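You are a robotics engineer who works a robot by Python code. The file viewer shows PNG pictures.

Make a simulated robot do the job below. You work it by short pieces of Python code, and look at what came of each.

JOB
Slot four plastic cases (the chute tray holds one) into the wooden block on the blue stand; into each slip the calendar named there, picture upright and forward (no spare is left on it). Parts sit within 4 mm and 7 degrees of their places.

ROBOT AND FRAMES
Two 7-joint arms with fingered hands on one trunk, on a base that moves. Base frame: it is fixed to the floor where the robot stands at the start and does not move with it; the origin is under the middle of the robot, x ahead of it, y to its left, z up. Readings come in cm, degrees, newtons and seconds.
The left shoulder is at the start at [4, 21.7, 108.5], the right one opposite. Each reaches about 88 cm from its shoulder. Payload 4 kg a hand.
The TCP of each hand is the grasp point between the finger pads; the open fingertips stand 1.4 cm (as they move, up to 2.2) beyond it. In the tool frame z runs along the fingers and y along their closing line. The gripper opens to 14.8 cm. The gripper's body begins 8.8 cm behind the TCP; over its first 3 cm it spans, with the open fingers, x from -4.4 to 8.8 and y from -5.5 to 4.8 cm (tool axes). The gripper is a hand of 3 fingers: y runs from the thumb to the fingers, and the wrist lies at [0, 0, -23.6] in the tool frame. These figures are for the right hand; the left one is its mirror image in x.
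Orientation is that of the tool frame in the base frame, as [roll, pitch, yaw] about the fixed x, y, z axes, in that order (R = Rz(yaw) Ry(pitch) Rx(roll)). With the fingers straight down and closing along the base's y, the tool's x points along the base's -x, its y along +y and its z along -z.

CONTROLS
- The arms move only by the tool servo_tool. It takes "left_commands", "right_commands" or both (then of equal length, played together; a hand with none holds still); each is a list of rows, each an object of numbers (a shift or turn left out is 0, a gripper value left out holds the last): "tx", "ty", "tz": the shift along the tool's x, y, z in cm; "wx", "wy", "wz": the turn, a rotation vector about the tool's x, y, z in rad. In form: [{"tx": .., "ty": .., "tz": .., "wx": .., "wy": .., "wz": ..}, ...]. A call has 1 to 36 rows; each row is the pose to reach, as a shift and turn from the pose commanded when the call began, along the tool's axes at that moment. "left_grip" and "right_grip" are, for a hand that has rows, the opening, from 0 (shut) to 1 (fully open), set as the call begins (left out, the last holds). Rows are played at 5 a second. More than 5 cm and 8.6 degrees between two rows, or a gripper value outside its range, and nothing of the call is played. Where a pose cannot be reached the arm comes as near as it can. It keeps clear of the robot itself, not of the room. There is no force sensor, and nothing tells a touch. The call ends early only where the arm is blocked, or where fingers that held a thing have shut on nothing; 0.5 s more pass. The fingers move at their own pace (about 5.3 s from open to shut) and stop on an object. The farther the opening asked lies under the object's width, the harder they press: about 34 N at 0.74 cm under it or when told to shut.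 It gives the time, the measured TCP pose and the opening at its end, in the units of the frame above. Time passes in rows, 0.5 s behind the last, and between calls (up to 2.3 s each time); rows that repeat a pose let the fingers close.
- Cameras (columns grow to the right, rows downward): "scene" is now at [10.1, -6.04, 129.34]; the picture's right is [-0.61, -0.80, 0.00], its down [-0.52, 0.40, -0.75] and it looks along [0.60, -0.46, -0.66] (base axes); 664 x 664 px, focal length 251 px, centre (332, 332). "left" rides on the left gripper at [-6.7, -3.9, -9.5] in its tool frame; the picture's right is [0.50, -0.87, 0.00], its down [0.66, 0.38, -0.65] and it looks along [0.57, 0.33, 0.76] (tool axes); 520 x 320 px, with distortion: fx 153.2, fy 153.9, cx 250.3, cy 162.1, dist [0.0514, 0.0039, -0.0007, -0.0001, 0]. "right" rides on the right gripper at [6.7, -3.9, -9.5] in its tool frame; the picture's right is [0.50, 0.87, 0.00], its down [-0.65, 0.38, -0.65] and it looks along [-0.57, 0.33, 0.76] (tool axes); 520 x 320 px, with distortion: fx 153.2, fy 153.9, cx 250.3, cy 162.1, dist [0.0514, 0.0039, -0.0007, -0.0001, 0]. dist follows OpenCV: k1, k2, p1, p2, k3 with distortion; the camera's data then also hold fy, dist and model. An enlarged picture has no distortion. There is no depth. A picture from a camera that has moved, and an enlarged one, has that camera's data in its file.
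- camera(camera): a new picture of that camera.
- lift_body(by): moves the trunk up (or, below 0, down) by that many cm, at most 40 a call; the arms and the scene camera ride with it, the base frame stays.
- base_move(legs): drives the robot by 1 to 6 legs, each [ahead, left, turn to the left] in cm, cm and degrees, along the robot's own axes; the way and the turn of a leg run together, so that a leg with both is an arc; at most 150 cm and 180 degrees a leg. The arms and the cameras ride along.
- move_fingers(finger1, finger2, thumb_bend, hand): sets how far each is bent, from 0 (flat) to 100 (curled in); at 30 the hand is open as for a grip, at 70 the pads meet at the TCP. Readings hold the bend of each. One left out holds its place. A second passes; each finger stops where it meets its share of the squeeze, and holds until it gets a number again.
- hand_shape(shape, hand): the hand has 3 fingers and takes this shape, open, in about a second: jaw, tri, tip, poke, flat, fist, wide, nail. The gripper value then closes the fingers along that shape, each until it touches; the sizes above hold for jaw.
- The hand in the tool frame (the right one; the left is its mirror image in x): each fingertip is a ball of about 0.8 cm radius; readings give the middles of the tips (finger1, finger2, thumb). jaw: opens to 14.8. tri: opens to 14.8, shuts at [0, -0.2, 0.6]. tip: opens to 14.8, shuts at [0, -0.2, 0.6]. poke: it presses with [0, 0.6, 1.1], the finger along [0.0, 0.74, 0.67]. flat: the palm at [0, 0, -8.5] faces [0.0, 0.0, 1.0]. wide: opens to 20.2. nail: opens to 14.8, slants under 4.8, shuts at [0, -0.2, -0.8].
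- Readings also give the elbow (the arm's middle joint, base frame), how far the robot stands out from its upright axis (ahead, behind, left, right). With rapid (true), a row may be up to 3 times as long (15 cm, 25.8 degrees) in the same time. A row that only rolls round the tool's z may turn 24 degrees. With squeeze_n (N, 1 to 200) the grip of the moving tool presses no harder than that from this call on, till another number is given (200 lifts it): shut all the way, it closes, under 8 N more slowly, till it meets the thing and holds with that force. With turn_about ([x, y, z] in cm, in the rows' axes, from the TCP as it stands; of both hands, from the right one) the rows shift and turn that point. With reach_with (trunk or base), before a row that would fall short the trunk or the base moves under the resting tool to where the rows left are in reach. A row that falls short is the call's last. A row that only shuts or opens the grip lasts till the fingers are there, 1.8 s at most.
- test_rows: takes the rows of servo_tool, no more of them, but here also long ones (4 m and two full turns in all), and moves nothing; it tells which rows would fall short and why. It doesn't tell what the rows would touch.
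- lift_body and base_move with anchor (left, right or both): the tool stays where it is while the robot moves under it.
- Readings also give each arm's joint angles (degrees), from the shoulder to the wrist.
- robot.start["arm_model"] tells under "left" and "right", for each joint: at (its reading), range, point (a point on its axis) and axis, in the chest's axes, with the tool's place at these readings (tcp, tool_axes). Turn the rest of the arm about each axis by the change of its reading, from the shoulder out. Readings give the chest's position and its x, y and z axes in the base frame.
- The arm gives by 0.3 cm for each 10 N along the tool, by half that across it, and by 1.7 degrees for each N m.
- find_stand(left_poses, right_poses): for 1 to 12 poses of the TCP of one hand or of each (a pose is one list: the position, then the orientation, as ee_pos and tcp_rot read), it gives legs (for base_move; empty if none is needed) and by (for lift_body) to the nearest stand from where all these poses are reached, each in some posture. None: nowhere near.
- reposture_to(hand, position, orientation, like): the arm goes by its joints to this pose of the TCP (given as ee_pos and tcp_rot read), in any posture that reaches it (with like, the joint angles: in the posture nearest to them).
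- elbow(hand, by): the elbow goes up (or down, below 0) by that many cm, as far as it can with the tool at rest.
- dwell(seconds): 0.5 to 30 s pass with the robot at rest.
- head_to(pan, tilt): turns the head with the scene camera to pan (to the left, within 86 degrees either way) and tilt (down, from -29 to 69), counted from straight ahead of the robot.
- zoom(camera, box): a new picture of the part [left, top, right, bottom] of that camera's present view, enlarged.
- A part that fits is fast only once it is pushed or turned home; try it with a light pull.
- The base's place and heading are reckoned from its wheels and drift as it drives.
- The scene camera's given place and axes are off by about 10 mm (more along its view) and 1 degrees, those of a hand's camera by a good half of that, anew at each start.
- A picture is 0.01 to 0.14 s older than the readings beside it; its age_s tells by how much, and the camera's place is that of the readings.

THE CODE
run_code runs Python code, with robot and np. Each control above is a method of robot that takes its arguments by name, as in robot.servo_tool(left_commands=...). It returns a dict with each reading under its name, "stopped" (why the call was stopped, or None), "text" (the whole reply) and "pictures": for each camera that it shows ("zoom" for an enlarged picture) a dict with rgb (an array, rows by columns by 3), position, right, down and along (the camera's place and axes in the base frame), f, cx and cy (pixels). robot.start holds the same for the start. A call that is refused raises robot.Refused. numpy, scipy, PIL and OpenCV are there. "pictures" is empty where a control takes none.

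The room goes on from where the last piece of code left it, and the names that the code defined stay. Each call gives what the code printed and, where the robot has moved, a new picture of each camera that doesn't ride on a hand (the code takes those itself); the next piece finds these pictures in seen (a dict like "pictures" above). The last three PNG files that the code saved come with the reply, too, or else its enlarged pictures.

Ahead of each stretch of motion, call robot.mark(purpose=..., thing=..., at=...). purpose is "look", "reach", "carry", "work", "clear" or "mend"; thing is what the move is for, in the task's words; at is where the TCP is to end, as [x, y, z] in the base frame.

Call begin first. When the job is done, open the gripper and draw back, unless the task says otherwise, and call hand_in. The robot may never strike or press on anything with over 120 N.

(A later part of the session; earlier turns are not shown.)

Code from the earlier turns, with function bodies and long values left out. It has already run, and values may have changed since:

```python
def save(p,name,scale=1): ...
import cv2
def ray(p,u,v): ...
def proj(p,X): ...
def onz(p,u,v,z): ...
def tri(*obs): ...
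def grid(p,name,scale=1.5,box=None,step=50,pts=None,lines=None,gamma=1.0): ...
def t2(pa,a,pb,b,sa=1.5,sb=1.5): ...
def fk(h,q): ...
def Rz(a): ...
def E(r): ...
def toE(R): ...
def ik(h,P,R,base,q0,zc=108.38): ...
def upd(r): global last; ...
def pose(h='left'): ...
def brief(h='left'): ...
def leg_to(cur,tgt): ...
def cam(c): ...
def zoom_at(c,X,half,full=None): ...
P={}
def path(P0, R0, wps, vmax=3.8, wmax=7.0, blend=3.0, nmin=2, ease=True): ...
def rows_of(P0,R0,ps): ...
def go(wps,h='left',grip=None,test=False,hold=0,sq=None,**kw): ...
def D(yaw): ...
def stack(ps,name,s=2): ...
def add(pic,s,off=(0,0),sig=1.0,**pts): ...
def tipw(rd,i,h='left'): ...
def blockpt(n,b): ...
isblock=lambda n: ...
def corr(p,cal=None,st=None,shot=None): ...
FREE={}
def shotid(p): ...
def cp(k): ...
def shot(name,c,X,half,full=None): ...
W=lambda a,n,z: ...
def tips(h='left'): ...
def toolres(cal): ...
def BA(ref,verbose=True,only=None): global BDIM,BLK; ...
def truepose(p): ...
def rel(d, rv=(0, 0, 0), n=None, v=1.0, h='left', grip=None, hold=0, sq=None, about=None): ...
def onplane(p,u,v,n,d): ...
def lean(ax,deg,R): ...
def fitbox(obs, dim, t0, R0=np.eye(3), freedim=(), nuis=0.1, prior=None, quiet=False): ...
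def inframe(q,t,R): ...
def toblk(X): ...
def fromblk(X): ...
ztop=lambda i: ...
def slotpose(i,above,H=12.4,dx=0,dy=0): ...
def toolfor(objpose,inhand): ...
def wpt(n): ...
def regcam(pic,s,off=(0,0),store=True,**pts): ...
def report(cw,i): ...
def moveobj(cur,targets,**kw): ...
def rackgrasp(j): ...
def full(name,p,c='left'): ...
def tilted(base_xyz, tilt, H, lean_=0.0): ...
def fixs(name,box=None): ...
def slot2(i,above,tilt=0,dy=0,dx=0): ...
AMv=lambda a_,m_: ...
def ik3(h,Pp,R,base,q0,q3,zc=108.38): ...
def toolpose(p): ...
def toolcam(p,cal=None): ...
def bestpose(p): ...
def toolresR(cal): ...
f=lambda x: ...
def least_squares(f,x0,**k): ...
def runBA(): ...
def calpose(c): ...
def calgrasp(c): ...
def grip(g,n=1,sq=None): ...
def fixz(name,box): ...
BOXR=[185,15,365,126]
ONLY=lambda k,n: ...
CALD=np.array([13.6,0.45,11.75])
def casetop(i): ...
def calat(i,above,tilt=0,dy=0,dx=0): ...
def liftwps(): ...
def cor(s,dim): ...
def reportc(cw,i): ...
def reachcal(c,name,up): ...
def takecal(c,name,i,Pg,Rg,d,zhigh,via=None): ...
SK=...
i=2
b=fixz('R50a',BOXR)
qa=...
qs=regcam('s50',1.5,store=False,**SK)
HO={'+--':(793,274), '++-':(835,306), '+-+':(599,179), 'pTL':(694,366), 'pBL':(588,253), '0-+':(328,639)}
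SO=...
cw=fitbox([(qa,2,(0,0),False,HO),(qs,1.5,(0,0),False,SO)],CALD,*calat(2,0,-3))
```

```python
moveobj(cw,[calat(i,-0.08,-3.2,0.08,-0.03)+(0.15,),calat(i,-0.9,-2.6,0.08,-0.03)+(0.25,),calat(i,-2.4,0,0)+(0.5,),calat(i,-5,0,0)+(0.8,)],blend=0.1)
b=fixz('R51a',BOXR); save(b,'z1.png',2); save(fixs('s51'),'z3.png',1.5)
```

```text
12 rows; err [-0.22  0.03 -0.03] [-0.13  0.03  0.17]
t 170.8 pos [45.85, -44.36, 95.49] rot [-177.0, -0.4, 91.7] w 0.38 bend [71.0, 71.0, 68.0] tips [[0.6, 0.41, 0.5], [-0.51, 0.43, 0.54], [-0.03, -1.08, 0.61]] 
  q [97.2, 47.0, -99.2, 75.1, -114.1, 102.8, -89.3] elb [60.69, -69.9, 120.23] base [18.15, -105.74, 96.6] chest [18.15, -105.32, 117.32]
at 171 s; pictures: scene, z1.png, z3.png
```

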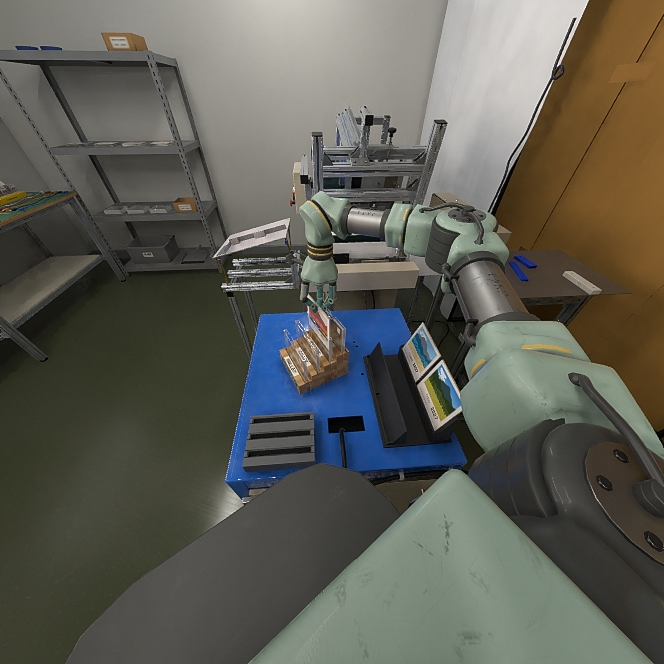

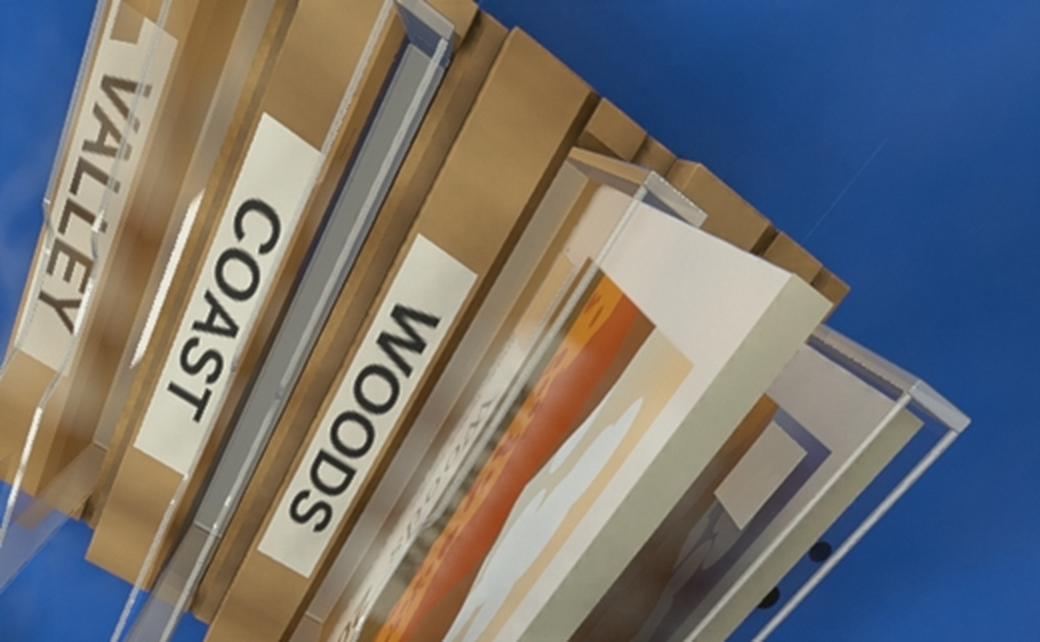

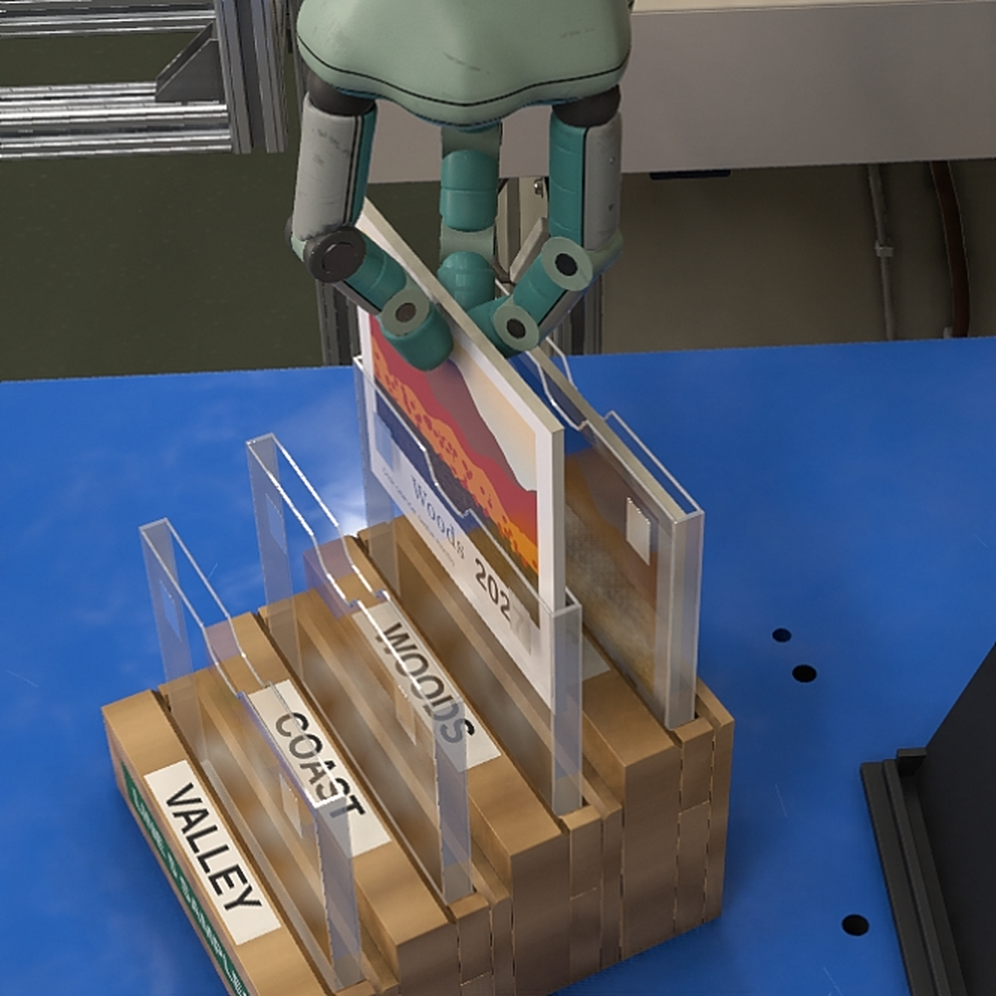

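```python
qs=regcam('s51',1.5,store=False,**SK)
P0,R0=pose()
try:
    tt,RR=bestpose(P['R51a'])
except Exception as e: print(e); tt,RR=P0,R0
print(tt,P0)
for sx,pts in ((-1,[(515,327),(565,263)]),(1,[(405,311),(337,255)])):
    dvec=RR@np.array([sx*np.cos(np.radians(30)),0.5,0]); n=np.cross(dvec,RR[:,2])
    if n@(qs['position']-tt)<0: n=-n
    for u in pts:
        o,dd=ray(qs,u[0]/1.5,u[1]/1.5)
        s=(0.95-(o-tt)@n)/(dd@n); X=o+s*dd
        print(sx,'out',(X-tt)@dvec,'z',(X-tt)@RR[:,2], toblk(X-0.95*n)-casetop(2))
print(casetop(2),casetop(3),toblk(tt))
```

```text
s51 shift [ 0.02 -0.26 -0.1   0.03 -0.08  0.01] rms 0.35
[ 45.88 -44.32  95.5 ] [ 45.85 -44.36  95.49]
-1 out 2.465158137880568 z -1.1462210590088189 [ 1.56 -2.18  7.37]
-1 out 4.02298890828166 z -4.051092846076176 [ 2.49 -3.56 10.21]
1 out -39.70231461578586 z -29.047439406916812 [-17.94 -34.73  36.06]
1 out -45.464392685487134 z -33.62823070946508 [-20.56 -39.77  40.74]
[11.16  0.09 17.2 ] [15.34  0.03 19.18] [11.42  0.05 23.51]
at 171 s; pictures: none, as the robot has not moved
```

```python
rel([0,0,-5.2],v=0.9)
robot.mark(purpose='clear',thing='Woods calendar',at=pose()[0].tolist())
grip(0.2)
b=fixz('R52a',BOXR); save(b,'z1.png',2); save(fixs('s52'),'z3.png',1.5)
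```

```text
7 rows; err [0.12 0.01 0.09] [0. 0. 0.]
t 172.6 pos [45.97, -44.35, 90.38] rot [-177.0, -0.4, 91.7] w 0.38 bend [71.0, 71.0, 68.0] tips [[0.6, 0.41, 0.5], [-0.51, 0.43, 0.54], [-0.03, -1.08, 0.61]] 
  q [91.2, 47.0, -98.4, 74.9, -114.4, 96.7, -86.6] elb [60.49, -69.37, 117.6] base [18.15, -105.74, 96.6] chest [18.16, -105.32, 117.32]
t 173.9 pos [45.92, -44.39, 90.39] rot [-177.0, -0.4, 91.7] w 2.87 bend [62.0, 63.0, 62.0] tips [[1.86, 1.11, 0.56], [-1.82, 1.1, 0.6], [0.06, -2.27, 0.62]] 
  q [91.2, 47.0, -98.4, 75.1, -114.4, 96.7, -86.5] elb [60.49, -69.37, 117.6] base [18.15, -105.74, 96.6] chest [18.15, -105.33, 117.32]
at 174 s; pictures: scene, z1.png, z3.png
```

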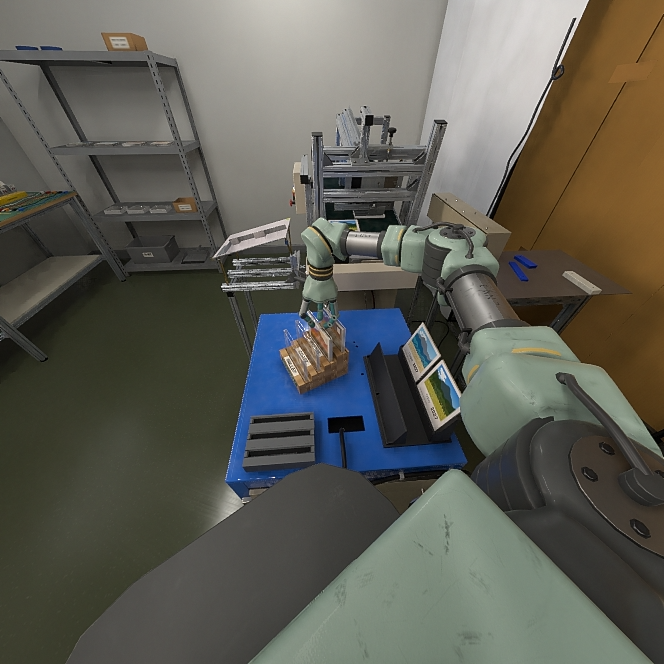

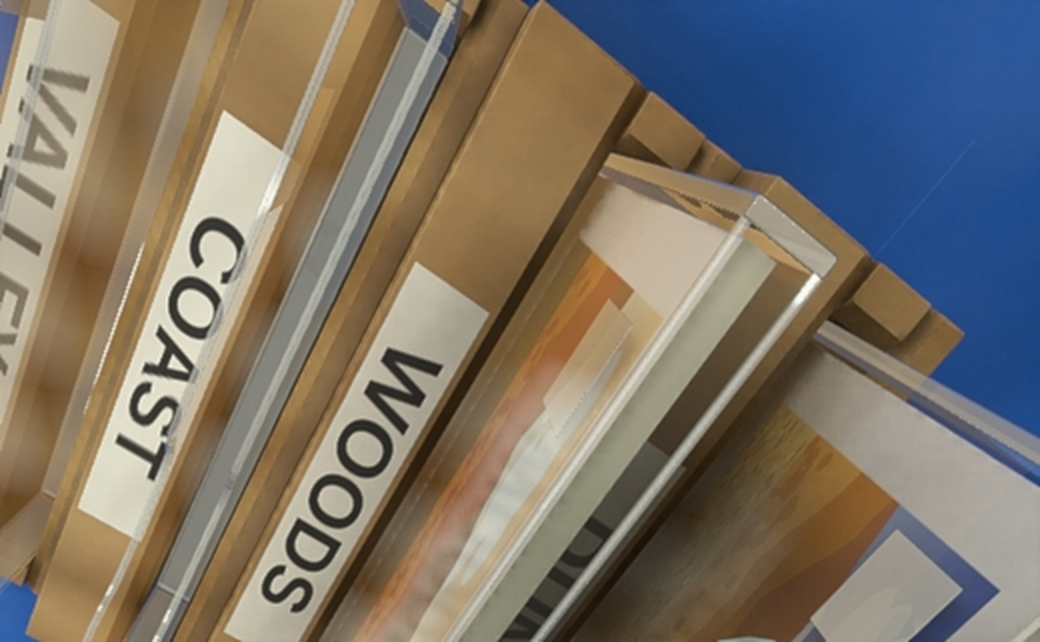

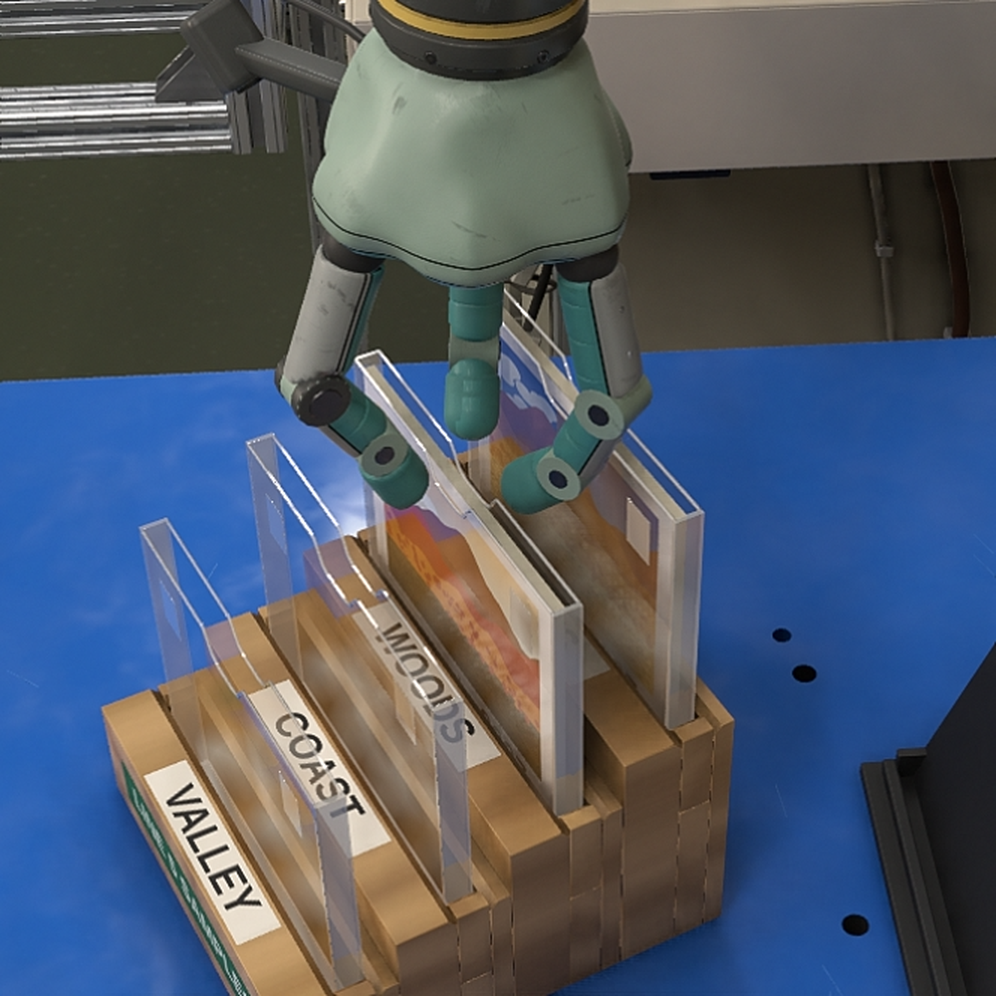

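```python
for c in 'CV':
    Pg,Rg=calgrasp(c); print(c,Pg,toE(Rg))
print({k:np.round(v,2).tolist() for k,v in FREE.items() if k[0] in 'CV'})
p=shot('s53','scene',(calgrasp('C')[0]+calgrasp('V')[0])/2-[0,0,4],65)
grid(cp(p),'z3.png',1.5,pts=[calgrasp('C')[0],calgrasp('V')[0]]+[v for k,v in FREE.items() if k[0] in 'CV'])
```

```text
C [ 72.12 -63.11  87.11] [-159.89    0.     66.9 ]
V [ 66.27 -76.74  87.13] [-159.87    0.     66.47]
{'CpTL': [73.83, -57.49, 87.2], 'CpTR': [69.29, -68.26, 87.14], 'CpBL': [71.3, -56.38, 79.65], 'CpBR': [66.82, -67.15, 79.65], 'VpTL': [68.04, -71.13, 87.17], 'VpTR': [63.45, -81.84, 87.18], 'VpBL': [65.51, -70.03, 79.64], 'VpBR': [60.91, -80.82, 79.6], 'CcTL': [74.49, -56.72, 87.77], 'CcTR': [69.14, -69.25, 87.75], 'VcTL': [68.68, -70.37, 87.78], 'VcTR': [63.25, -82.85, 87.78], 'CbTR': [69.53, -69.39, 87.58]}
at 174 s; pictures: z3.png
```

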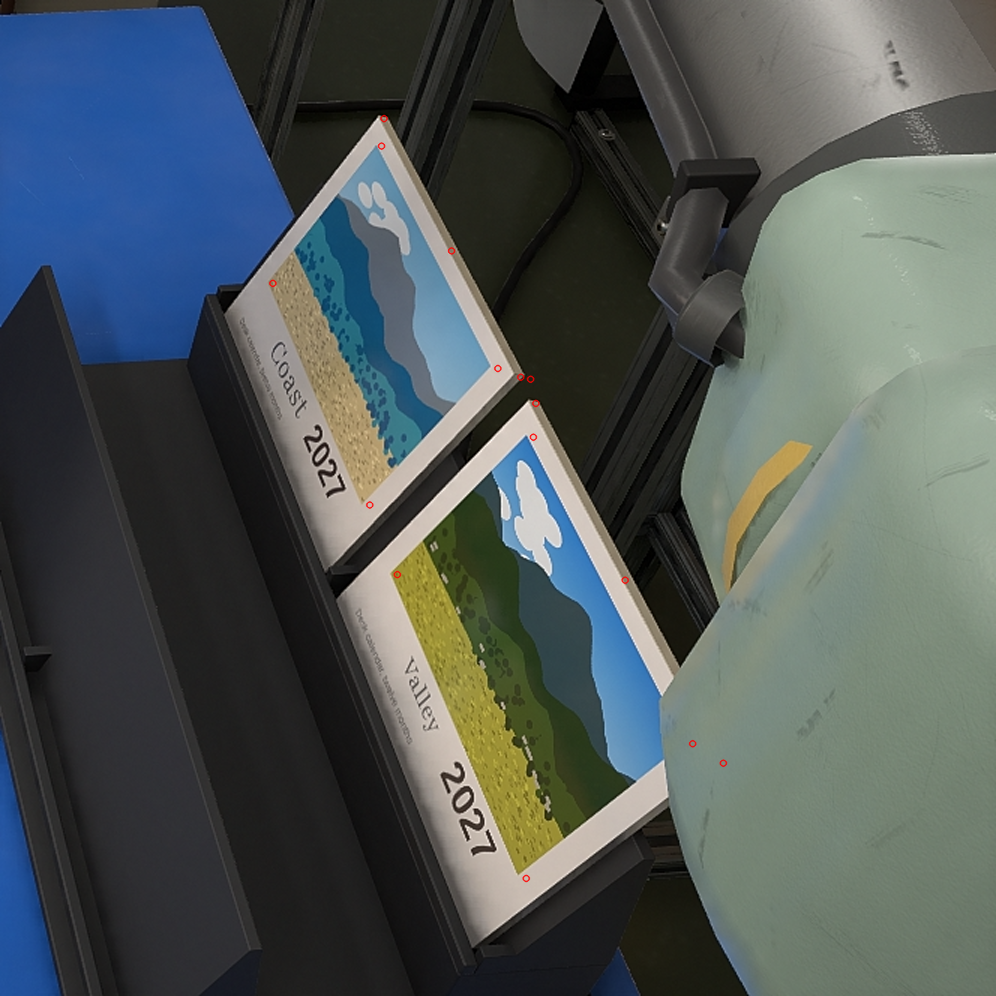

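```python
Pg,Rg=calgrasp('C'); P0,R0=pose(); up=96
Pa=Pg-Rg[:,2]*max(7,(up-3-Pg[2])/0.94)
r=robot.test_rows(right_commands=rows_of(P0,R0,path(P0,R0,[(np.r_[P0[:2],up],R0,2.0),(Pa,Rg),(Pg,Rg,1.5)],blend=2.0)))
print(r['text'])
```

```text
every row is in reach
right fingertips at the last pose, as now bent (base frame): [[73.6, -61.7, 86.1], [72.1, -65.2, 86.1], [69.9, -62.2, 87.2]]
at 174 s; pictures: scene
```

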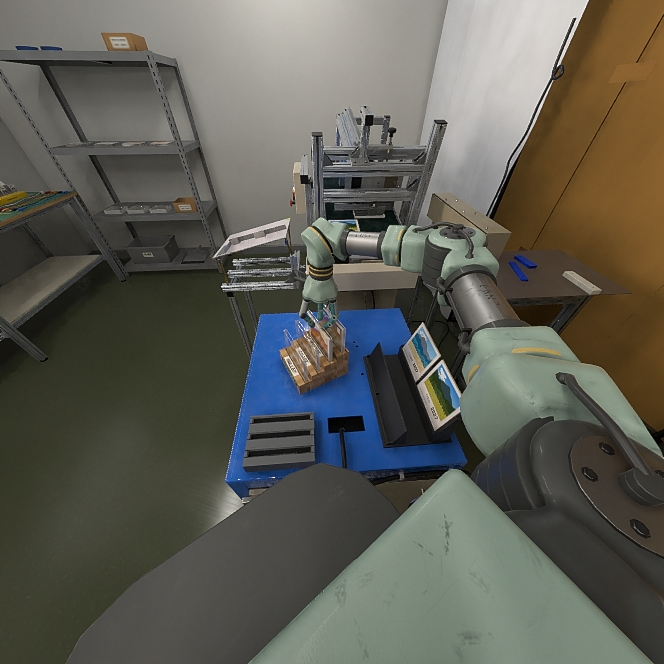

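```python
Pg,Rg,d=reachcal('C','Coast',96)
```

```text
17 rows; err [ 0.07 -0.03 -0.05] [ 0.35  0.05 -0.  ]
t 178.6 pos [73.04, -63.51, 89.59] rot [-159.7, -0.3, 66.9] w 2.95 bend [62.0, 62.0, 62.0] tips [[1.86, 1.11, 0.56], [-1.99, 1.24, 0.6], [0.06, -2.27, 0.62]] 
  q [87.9, 93.6, -98.3, 83.0, -94.1, 87.2, -101.0] elb [75.59, -94.39, 116.92] base [18.15, -105.74, 96.6] chest [18.35, -105.44, 117.29]
to grasp [-0.02 -0.04  2.65]
at 179 s; pictures: scene, z1.png, z3.png
```

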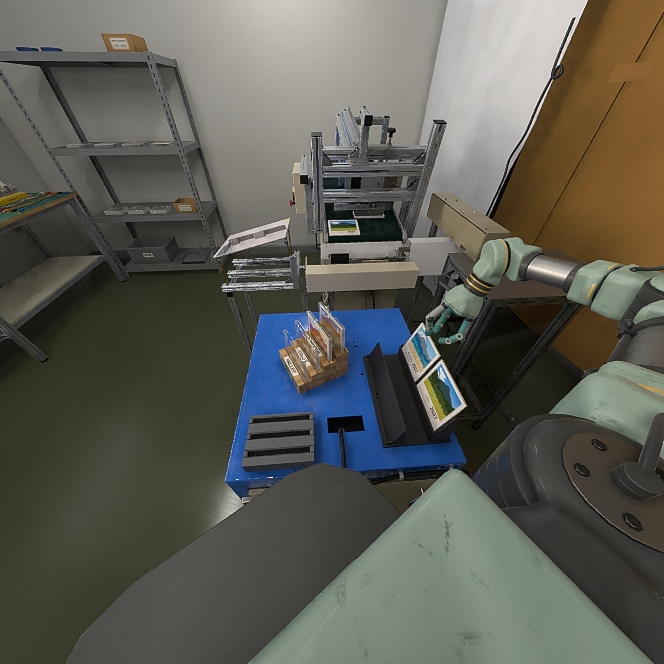

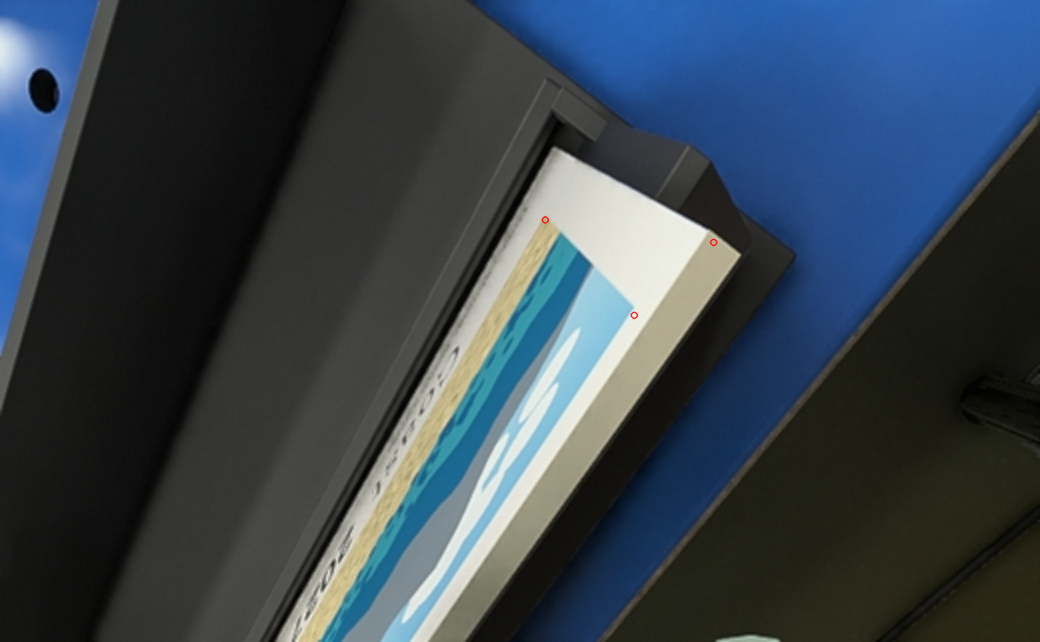

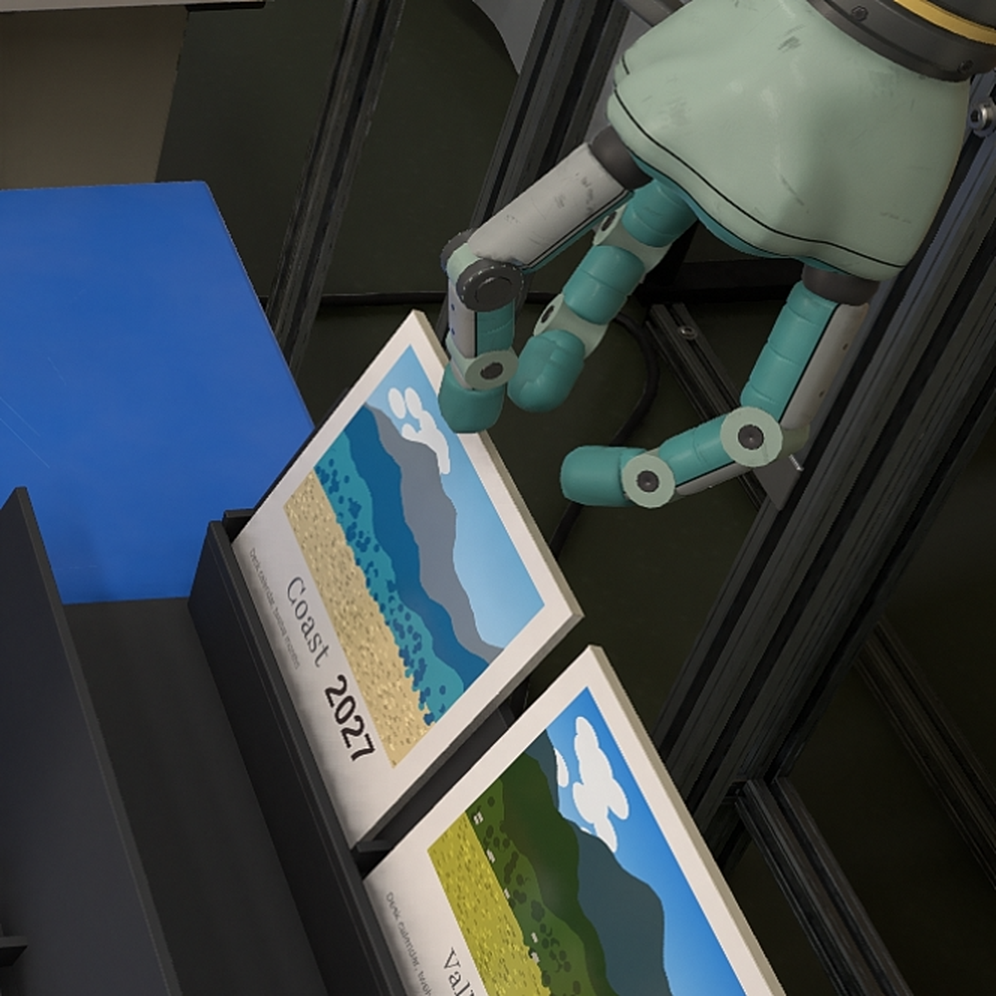

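```python
takecal('C','Coast',1,Pg,Rg,d+np.array([0.08,-0.1,0]),105.5)
```

```text
4 rows; err [-0.09  0.04 -0.06] [-0.03 -0.33 -0.  ]
t 179.8 pos [72.01, -62.99, 87.09] rot [-160.2, -0.1, 66.9] w 2.95 bend [62.0, 62.0, 62.0] tips [[1.86, 1.11, 0.56], [-1.99, 1.24, 0.6], [0.06, -2.27, 0.62]] 
  q [85.4, 92.0, -100.6, 83.4, -91.4, 81.1, -98.4] elb [75.2, -93.54, 116.63] base [18.15, -105.74, 96.6] chest [18.35, -105.43, 117.29]
t 181.3 pos [71.99, -62.98, 87.08] rot [-160.1, -0.2, 66.9] w 0.37 bend [70.0, 70.0, 69.0] tips [[0.49, 0.52, 0.48], [-0.72, 0.48, 0.42], [0.02, -1.01, 0.66]] 
  q [85.4, 92.0, -100.6, 83.4, -91.3, 81.0, -98.4] elb [75.2, -93.54, 116.63] base [18.15, -105.74, 96.6] chest [18.35, -105.42, 117.29]
22 rows; err [0.07 0.27 0.23] [-0.3  -0.11 -0.28]
t 186.8 pos [41.85, -43.66, 99.84] rot [-178.6, 3.3, 91.2] w 0.39 bend [71.0, 70.0, 69.0] tips [[0.49, 0.52, 0.48], [-0.72, 0.48, 0.42], [0.02, -1.01, 0.66]] 
  q [95.4, 39.3, -87.8, 68.2, -127.1, 121.9, -96.8] elb [55.95, -66.98, 120.33] base [18.15, -105.74, 96.6] chest [18.13, -105.33, 117.14]
at 187 s; pictures: scene, z2.png, z1.png, z3.png
```

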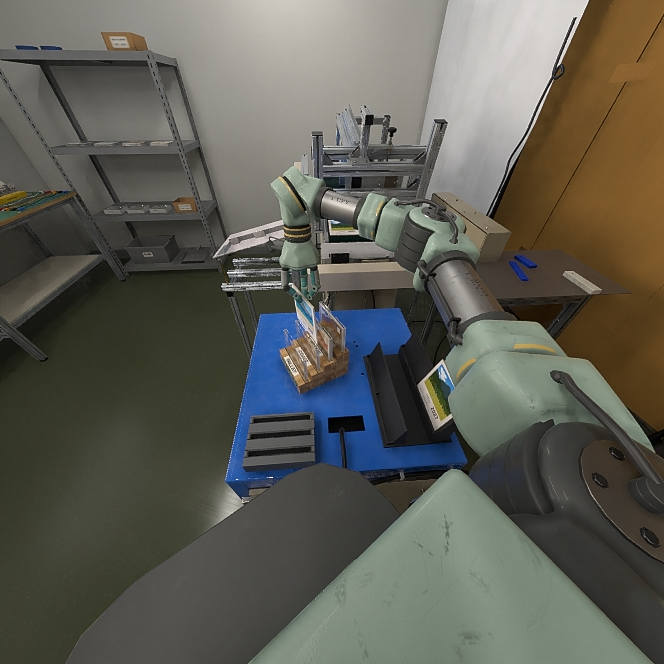

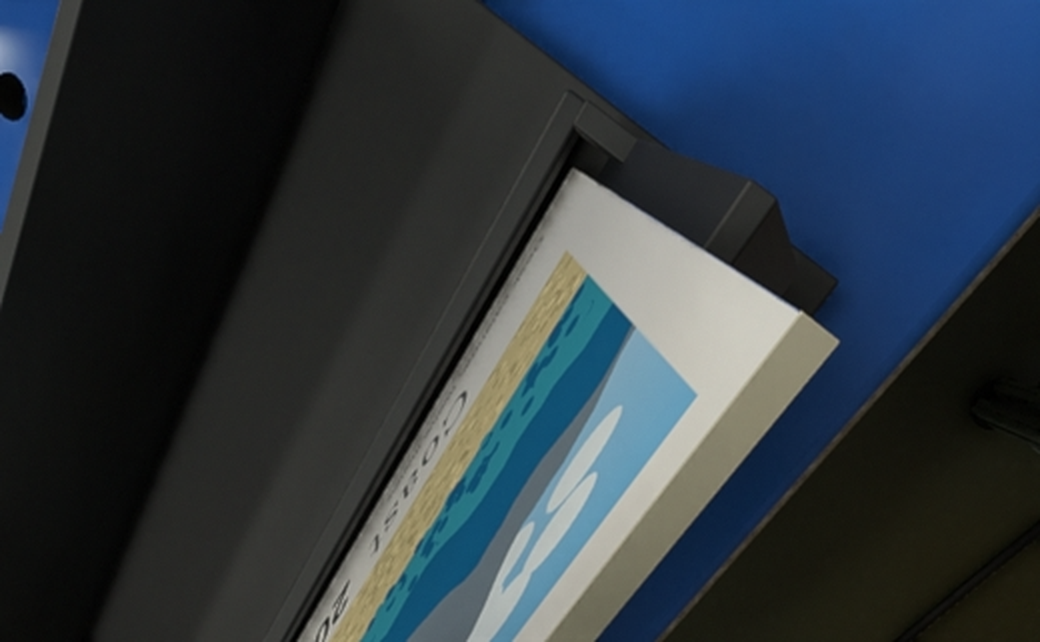

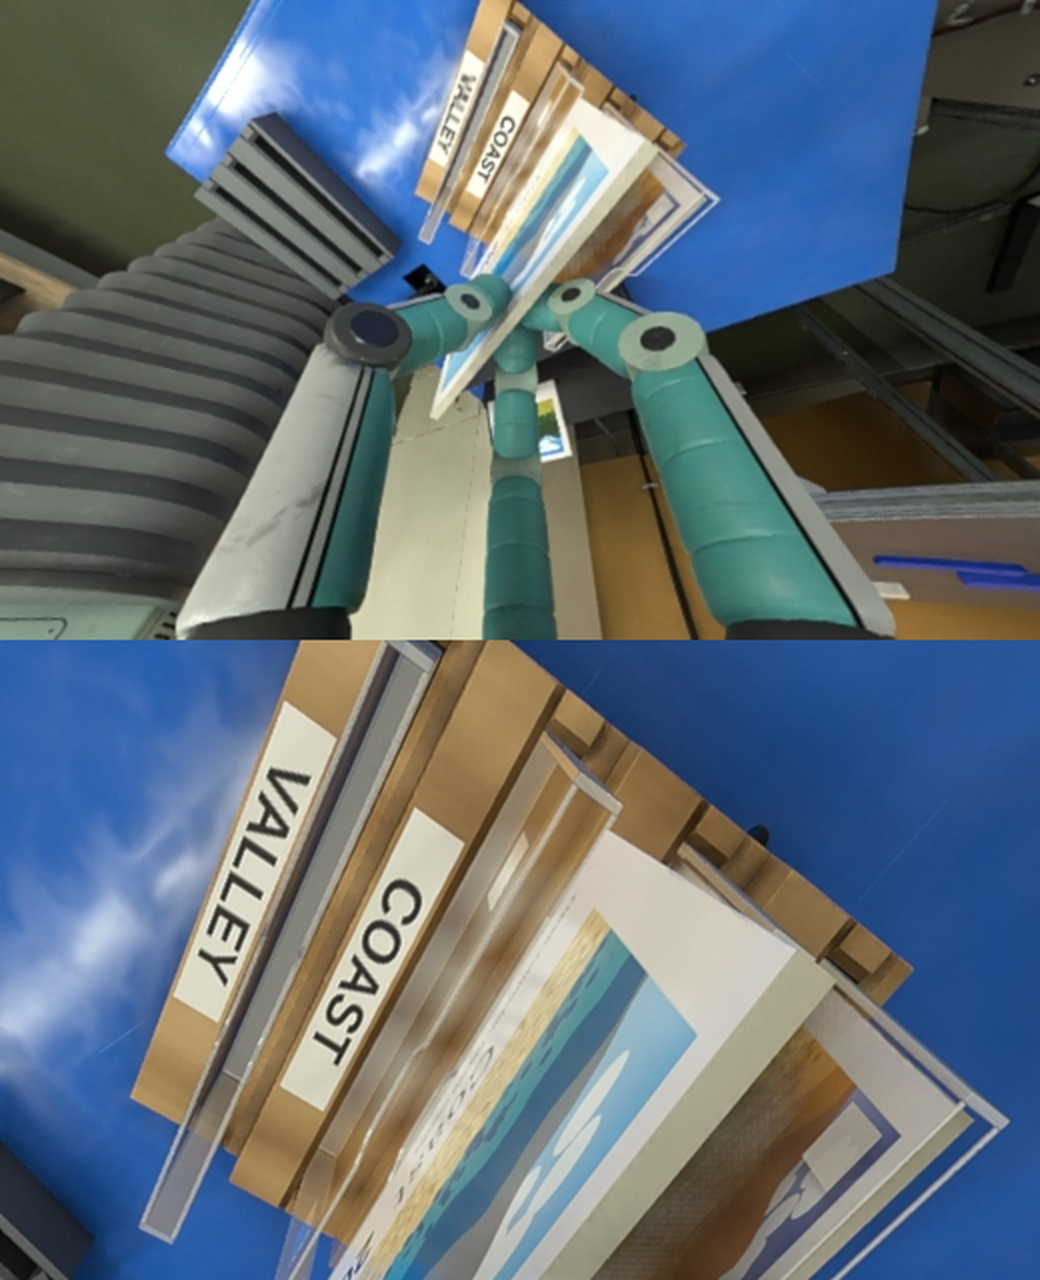

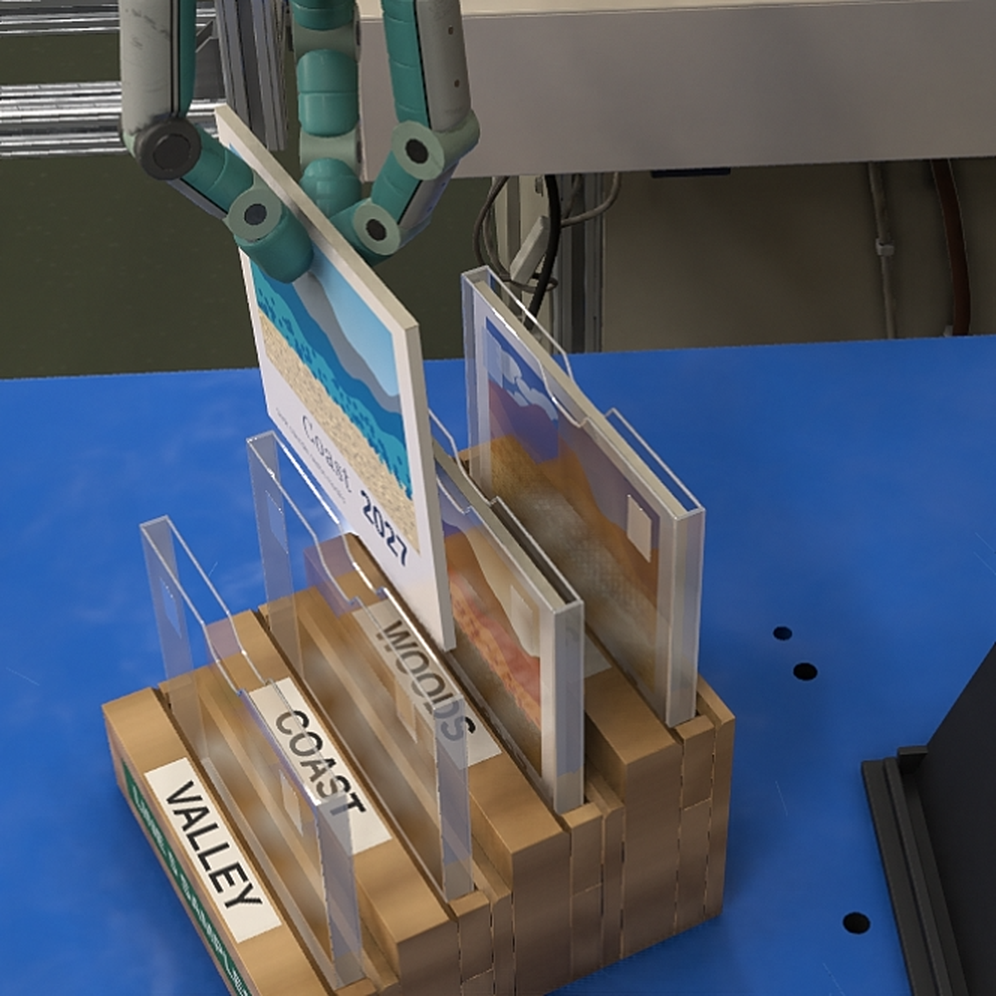

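```python
b=fixz('R54a',BOXR); save(b,'z1.png',2); save(fixs('s54'),'z3.png',1.5); brief()
```

```text
t 186.8 pos [41.85, -43.66, 99.84] rot [-178.6, 3.3, 91.2] w 0.39 bend [71.0, 70.0, 69.0] tips [[0.49, 0.52, 0.48], [-0.72, 0.48, 0.42], [0.02, -1.01, 0.66]] 
  q [95.4, 39.3, -87.8, 68.2, -127.1, 121.9, -96.8] elb [55.95, -66.98, 120.33] base [18.15, -105.74, 96.6] chest [18.13, -105.33, 117.14]
at 187 s; pictures: z1.png, z3.png
```

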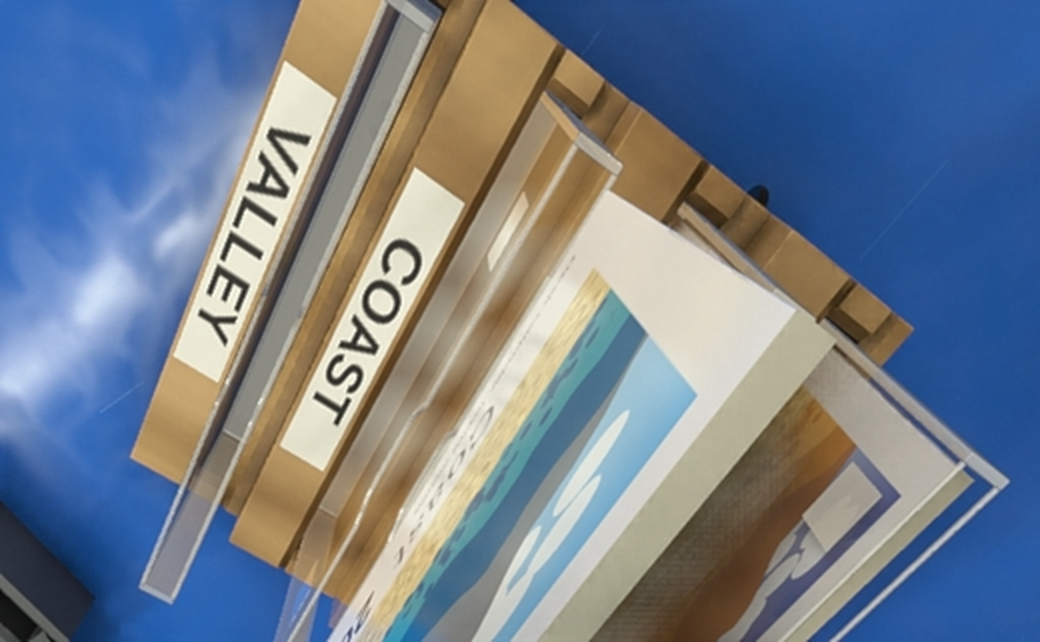

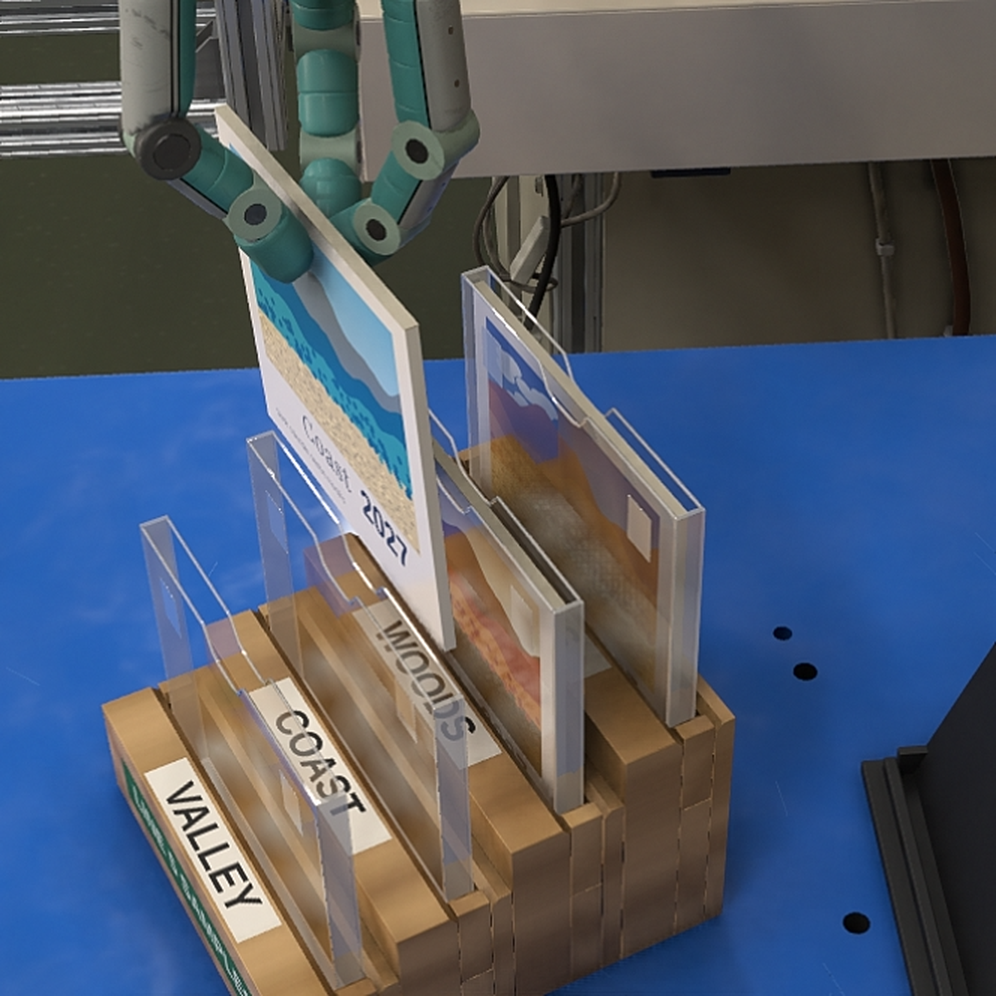

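```python
def skfor(name,ref='s49',skip=()):
    a=cv2.resize(P[ref]['rgb'].astype(np.uint8),None,fx=3,fy=3,interpolation=cv2.INTER_CUBIC); b=cv2.resize(P[name]['rgb'].astype(np.uint8),None,fx=3,fy=3,interpolation=cv2.INTER_CUBIC)
    out={}
    for k,(u,v) in SK.items():
        if k in skip: continue
        U,V=int(u*2),int(v*2); w=26; m=24
        t=a[V-w:V+w,U-w:U+w]; s=b[V-w-m:V+w+m,U-w-m:U+w+m]
        r=cv2.matchTemplate(s,t,cv2.TM_CCOEFF_NORMED); _,mx,_,loc=cv2.minMaxLoc(r)
        if mx>0.85: out[k]=(u+(loc[0]-m)/2,v+(loc[1]-m)/2)
    print({k:(out[k][0]-SK[k][0],out[k][1]-SK[k][1]) for k in out})
    return out
qa=regcam('R54a',2,store=False,l1FL=(286,61), l1BL=(337,98), l1FR=(173,356), l1BR=(219,382), l2FL=(415,167), l2BL=(464,204), l2FR=(279,444), l2BR=(323,471), t1FR=(131,457), t2FR=(229,540), t4BL=(914,329), k2FL=(578,131), k2BL=(623,165), k1FR=(138,586), k1BR=(173,604), k4BL=(1011,483))
qs=regcam('s54',1.5,store=False,**skfor('s54'))
HO={'+--':(797,308), '++-':(837,340), '+-+':(606,189), 'pTL':(697,395), 'pBL':(595,268), '0-+':(329,639)}
SO={'---':(405,331), '-+-':(419,326), '--+':(444,652), '-++':(456,647), '+-+':(268,415), '+--':(215,108), '++-':(227,104), 'pTR':(390,333), 'pBR':(420,554), 'pBL':(262,354)}
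i=1
cw=fitbox([(qa,2,(0,0),False,HO),(qs,1.5,(0,0),False,SO)],CALD,*calat(i,1.3,-3))
reportc(cw,i)
```

```text
R54a shift [-0.01  0.04 -0.05 -0.2   0.09  0.09] rms 0.52
{'k1FL': (0.0, -2.5), 'k1BL': (0.0, -2.5), 'k2FL': (0.5, -2.5), 'k1FR': (0.5, -2.0), 'k1BR': (0.5, -2.0), 'k2FR': (0.5, -2.5), 'k2BR': (0.0, -2.5), 'hole1': (0.5, -2.0), 'hole2': (0.5, -2.0), 'hole3': (0.5, -2.0), 't1FL': (0.0, -2.5), 't4FR': (2.0, -2.5), 't4BR': (0.5, -2.5)}
s54 shift [ 0.04 -0.19 -0.06 -0.03 -0.08  0.01] rms 0.43
t [ 41.68 -44.06  94.44] rv [-0.05 -1.61 -0.67] dim [13.6   0.45 11.75] sd [0.01 0.01 0.01 0.06 0.07 0.06] nuis [] rms 0.85 [((1, 'pBL'), 2.8)]
+0+ [0.47 6.81 1.05]
-0+ [ 0.36 -6.77  1.78]
+0- [ 0.15  7.45 12.78]
-0- [ 0.04 -6.13 13.51]
at 187 s; pictures: none, as the robot has not moved
```

```python
robot.mark(purpose='work',thing='Coast calendar into its case',at=[41.7,-44.3,88.3])
moveobj(cw,[calat(i,0.7,-3,-0.12)+(0.2,)],blend=0.1)
b=fixz('R55a',BOXR); save(b,'z1.png',2); save(fixs('s55'),'z3.png',1.5)
```

```text
5 rows; err [ 0.13 -0.1  -0.27] [ 0.11 -0.01 -0.16]
t 188.2 pos [41.87, -43.92, 98.85] rot [-177.0, 3.1, 91.8] w 0.38 bend [71.0, 70.0, 69.0] tips [[0.49, 0.52, 0.48], [-0.72, 0.48, 0.42], [0.02, -1.01, 0.66]] 
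  q [94.0, 40.4, -86.5, 69.3, -126.2, 120.3, -96.4] elb [56.66, -67.25, 119.48] base [18.15, -105.74, 96.6] chest [18.14, -105.34, 117.14]
at 188 s; pictures: scene, z1.png, z3.png
```

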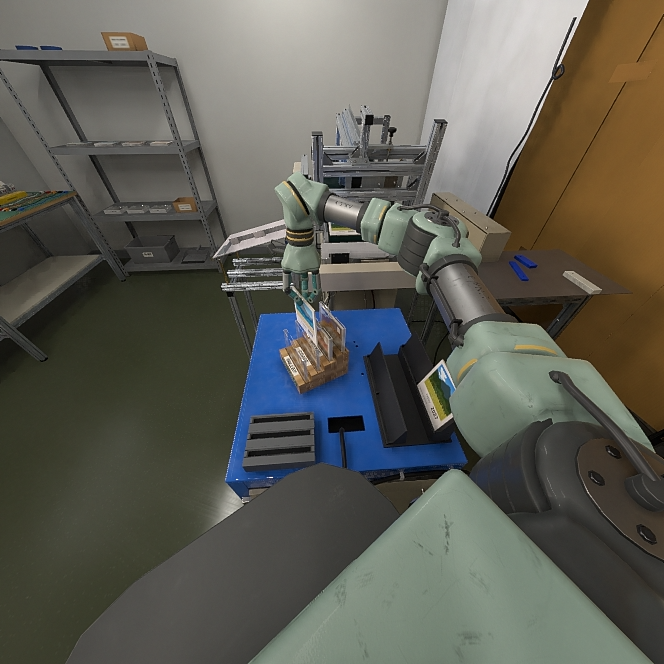

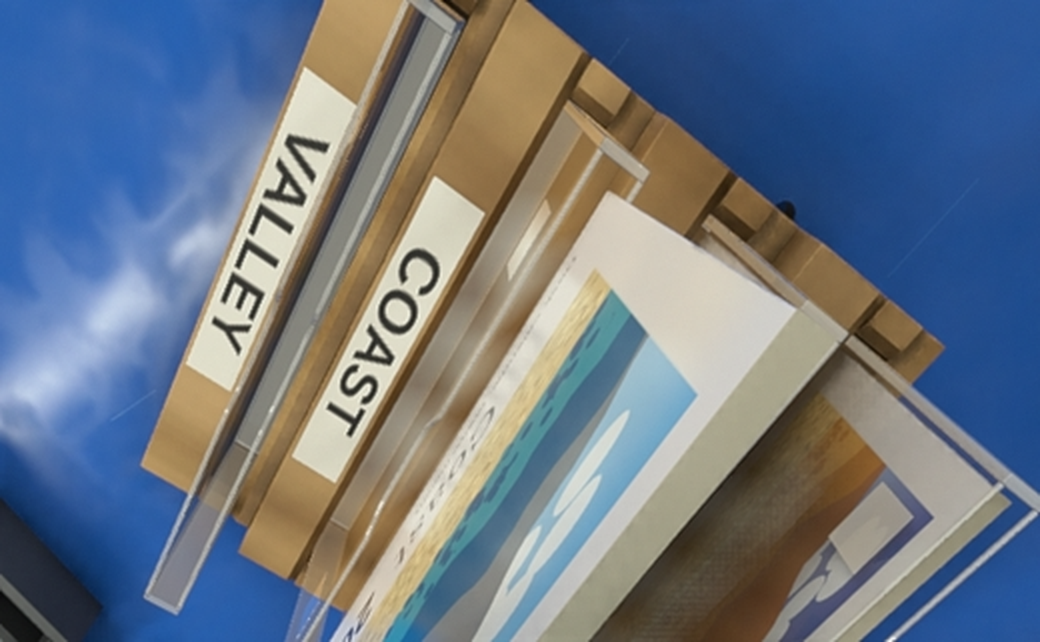

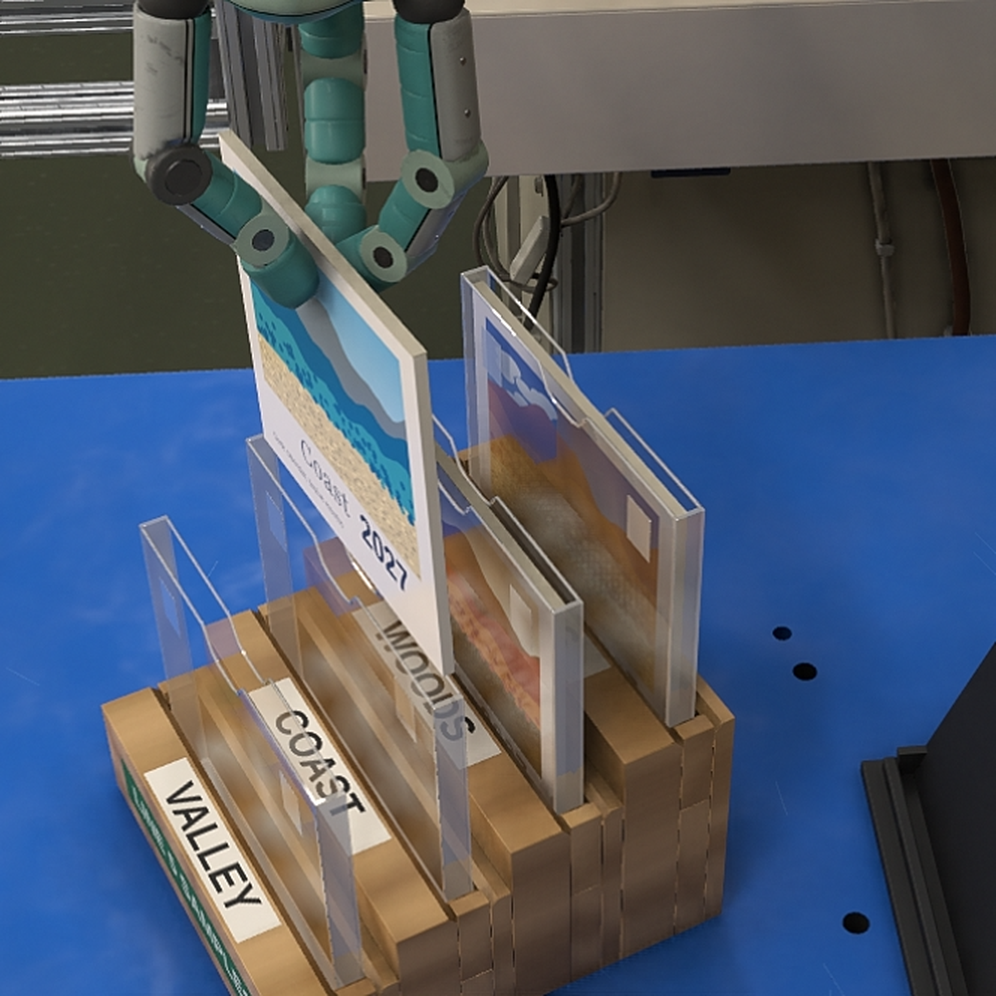

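```python
qa=regcam('R55a',2,store=False,l1FL=(306,67), l1BL=(357,105), l1FR=(185,364), l1BR=(231,391), l2FL=(435,176), l2BL=(485,213), l2FR=(291,457), l2BR=(336,484), t1FR=(140,465), t2FR=(239,552), t4BL=(945,348), k2FL=(603,138), k2BL=(649,173), k1FR=(143,597), k1BR=(179,616))
qs=regcam('s55',1.5,store=False,**skfor('s55',skip=('t4FR',)))
HO={'+--':(797,308), '++-':(837,340), '+-+':(607,191), 'pTL':(697,395), 'pBL':(595,268), '0-+':(331,639)}
SO={'---':(413,358), '-+-':(427,353), '--+':(442,674), '-++':(454,669), '+-+':(264,439), '+--':(218,134), '++-':(230,130), 'pTR':(397,359), 'pBR':(421,578), 'pBL':(261,377)}
cw=fitbox([(qa,2,(0,0),False,HO),(qs,1.5,(0,0),False,SO)],CALD,*calat(i,0.6,-3))
reportc(cw,i)
```

```text
R55a shift [ 0.08  0.09  0.11 -0.09 -0.02 -0.01] rms 0.47
{'k1FL': (-0.5, -2.5), 'k1BL': (-0.5, -2.5), 'k2FL': (0.0, -2.5), 'k1FR': (0.0, -2.0), 'k1BR': (0.0, -2.0), 'k2FR': (0.0, -2.5), 'k2BR': (-0.5, -2.5), 'k3BR': (0.5, -3.5), 'hole1': (0.0, -2.0), 'hole2': (0.5, -2.0), 'hole3': (0.0, -2.0), 't1FL': (-0.5, -2.0), 't4BR': (0.0, -2.5)}
s55 shift [ 0.04 -0.24 -0.08  0.   -0.08  0.01] rms 0.35
t [ 41.62 -44.23  93.63] rv [-0.02 -0.28 -0.14] dim [13.6   0.45 11.75] sd [0.01 0.01 0.01 0.06 0.08 0.06] nuis [] rms 0.92 [((1, '---'), -1.6), ((1, '-+-'), -1.6), ((1, '++-'), 1.6), ((1, 'pBL'), 2.1)]
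+0+ [0.2  6.65 0.25]
-0+ [ 0.23 -6.93  0.96]
+0- [ 0.14  7.27 11.98]
-0- [ 0.17 -6.31 12.7 ]
at 188 s; pictures: none, as the robot has not moved
```

```python
moveobj(cw,[calat(i,0.6,-3,-0.12)+(0.1,),calat(i,-0.05,-3,-0.12)+(0.2,)],blend=0.05)
b=fixz('R56a',BOXR); save(b,'z1.png',2); save(fixs('s56'),'z3.png',1.5)
```

```text
5 rows; err [-0.23 -0.12  0.29] [0.16 0.33 0.33]
t 189.4 pos [41.48, -44.03, 98.48] rot [-176.4, 2.9, 92.3] w 0.39 bend [71.0, 70.0, 69.0] tips [[0.49, 0.52, 0.48], [-0.72, 0.48, 0.42], [0.02, -1.01, 0.66]] 
  q [93.1, 40.5, -86.0, 70.0, -126.0, 119.3, -95.8] elb [56.77, -67.32, 118.91] base [18.15, -105.74, 96.6] chest [18.13, -105.35, 117.15]
at 189 s; pictures: scene, z1.png, z3.png
```

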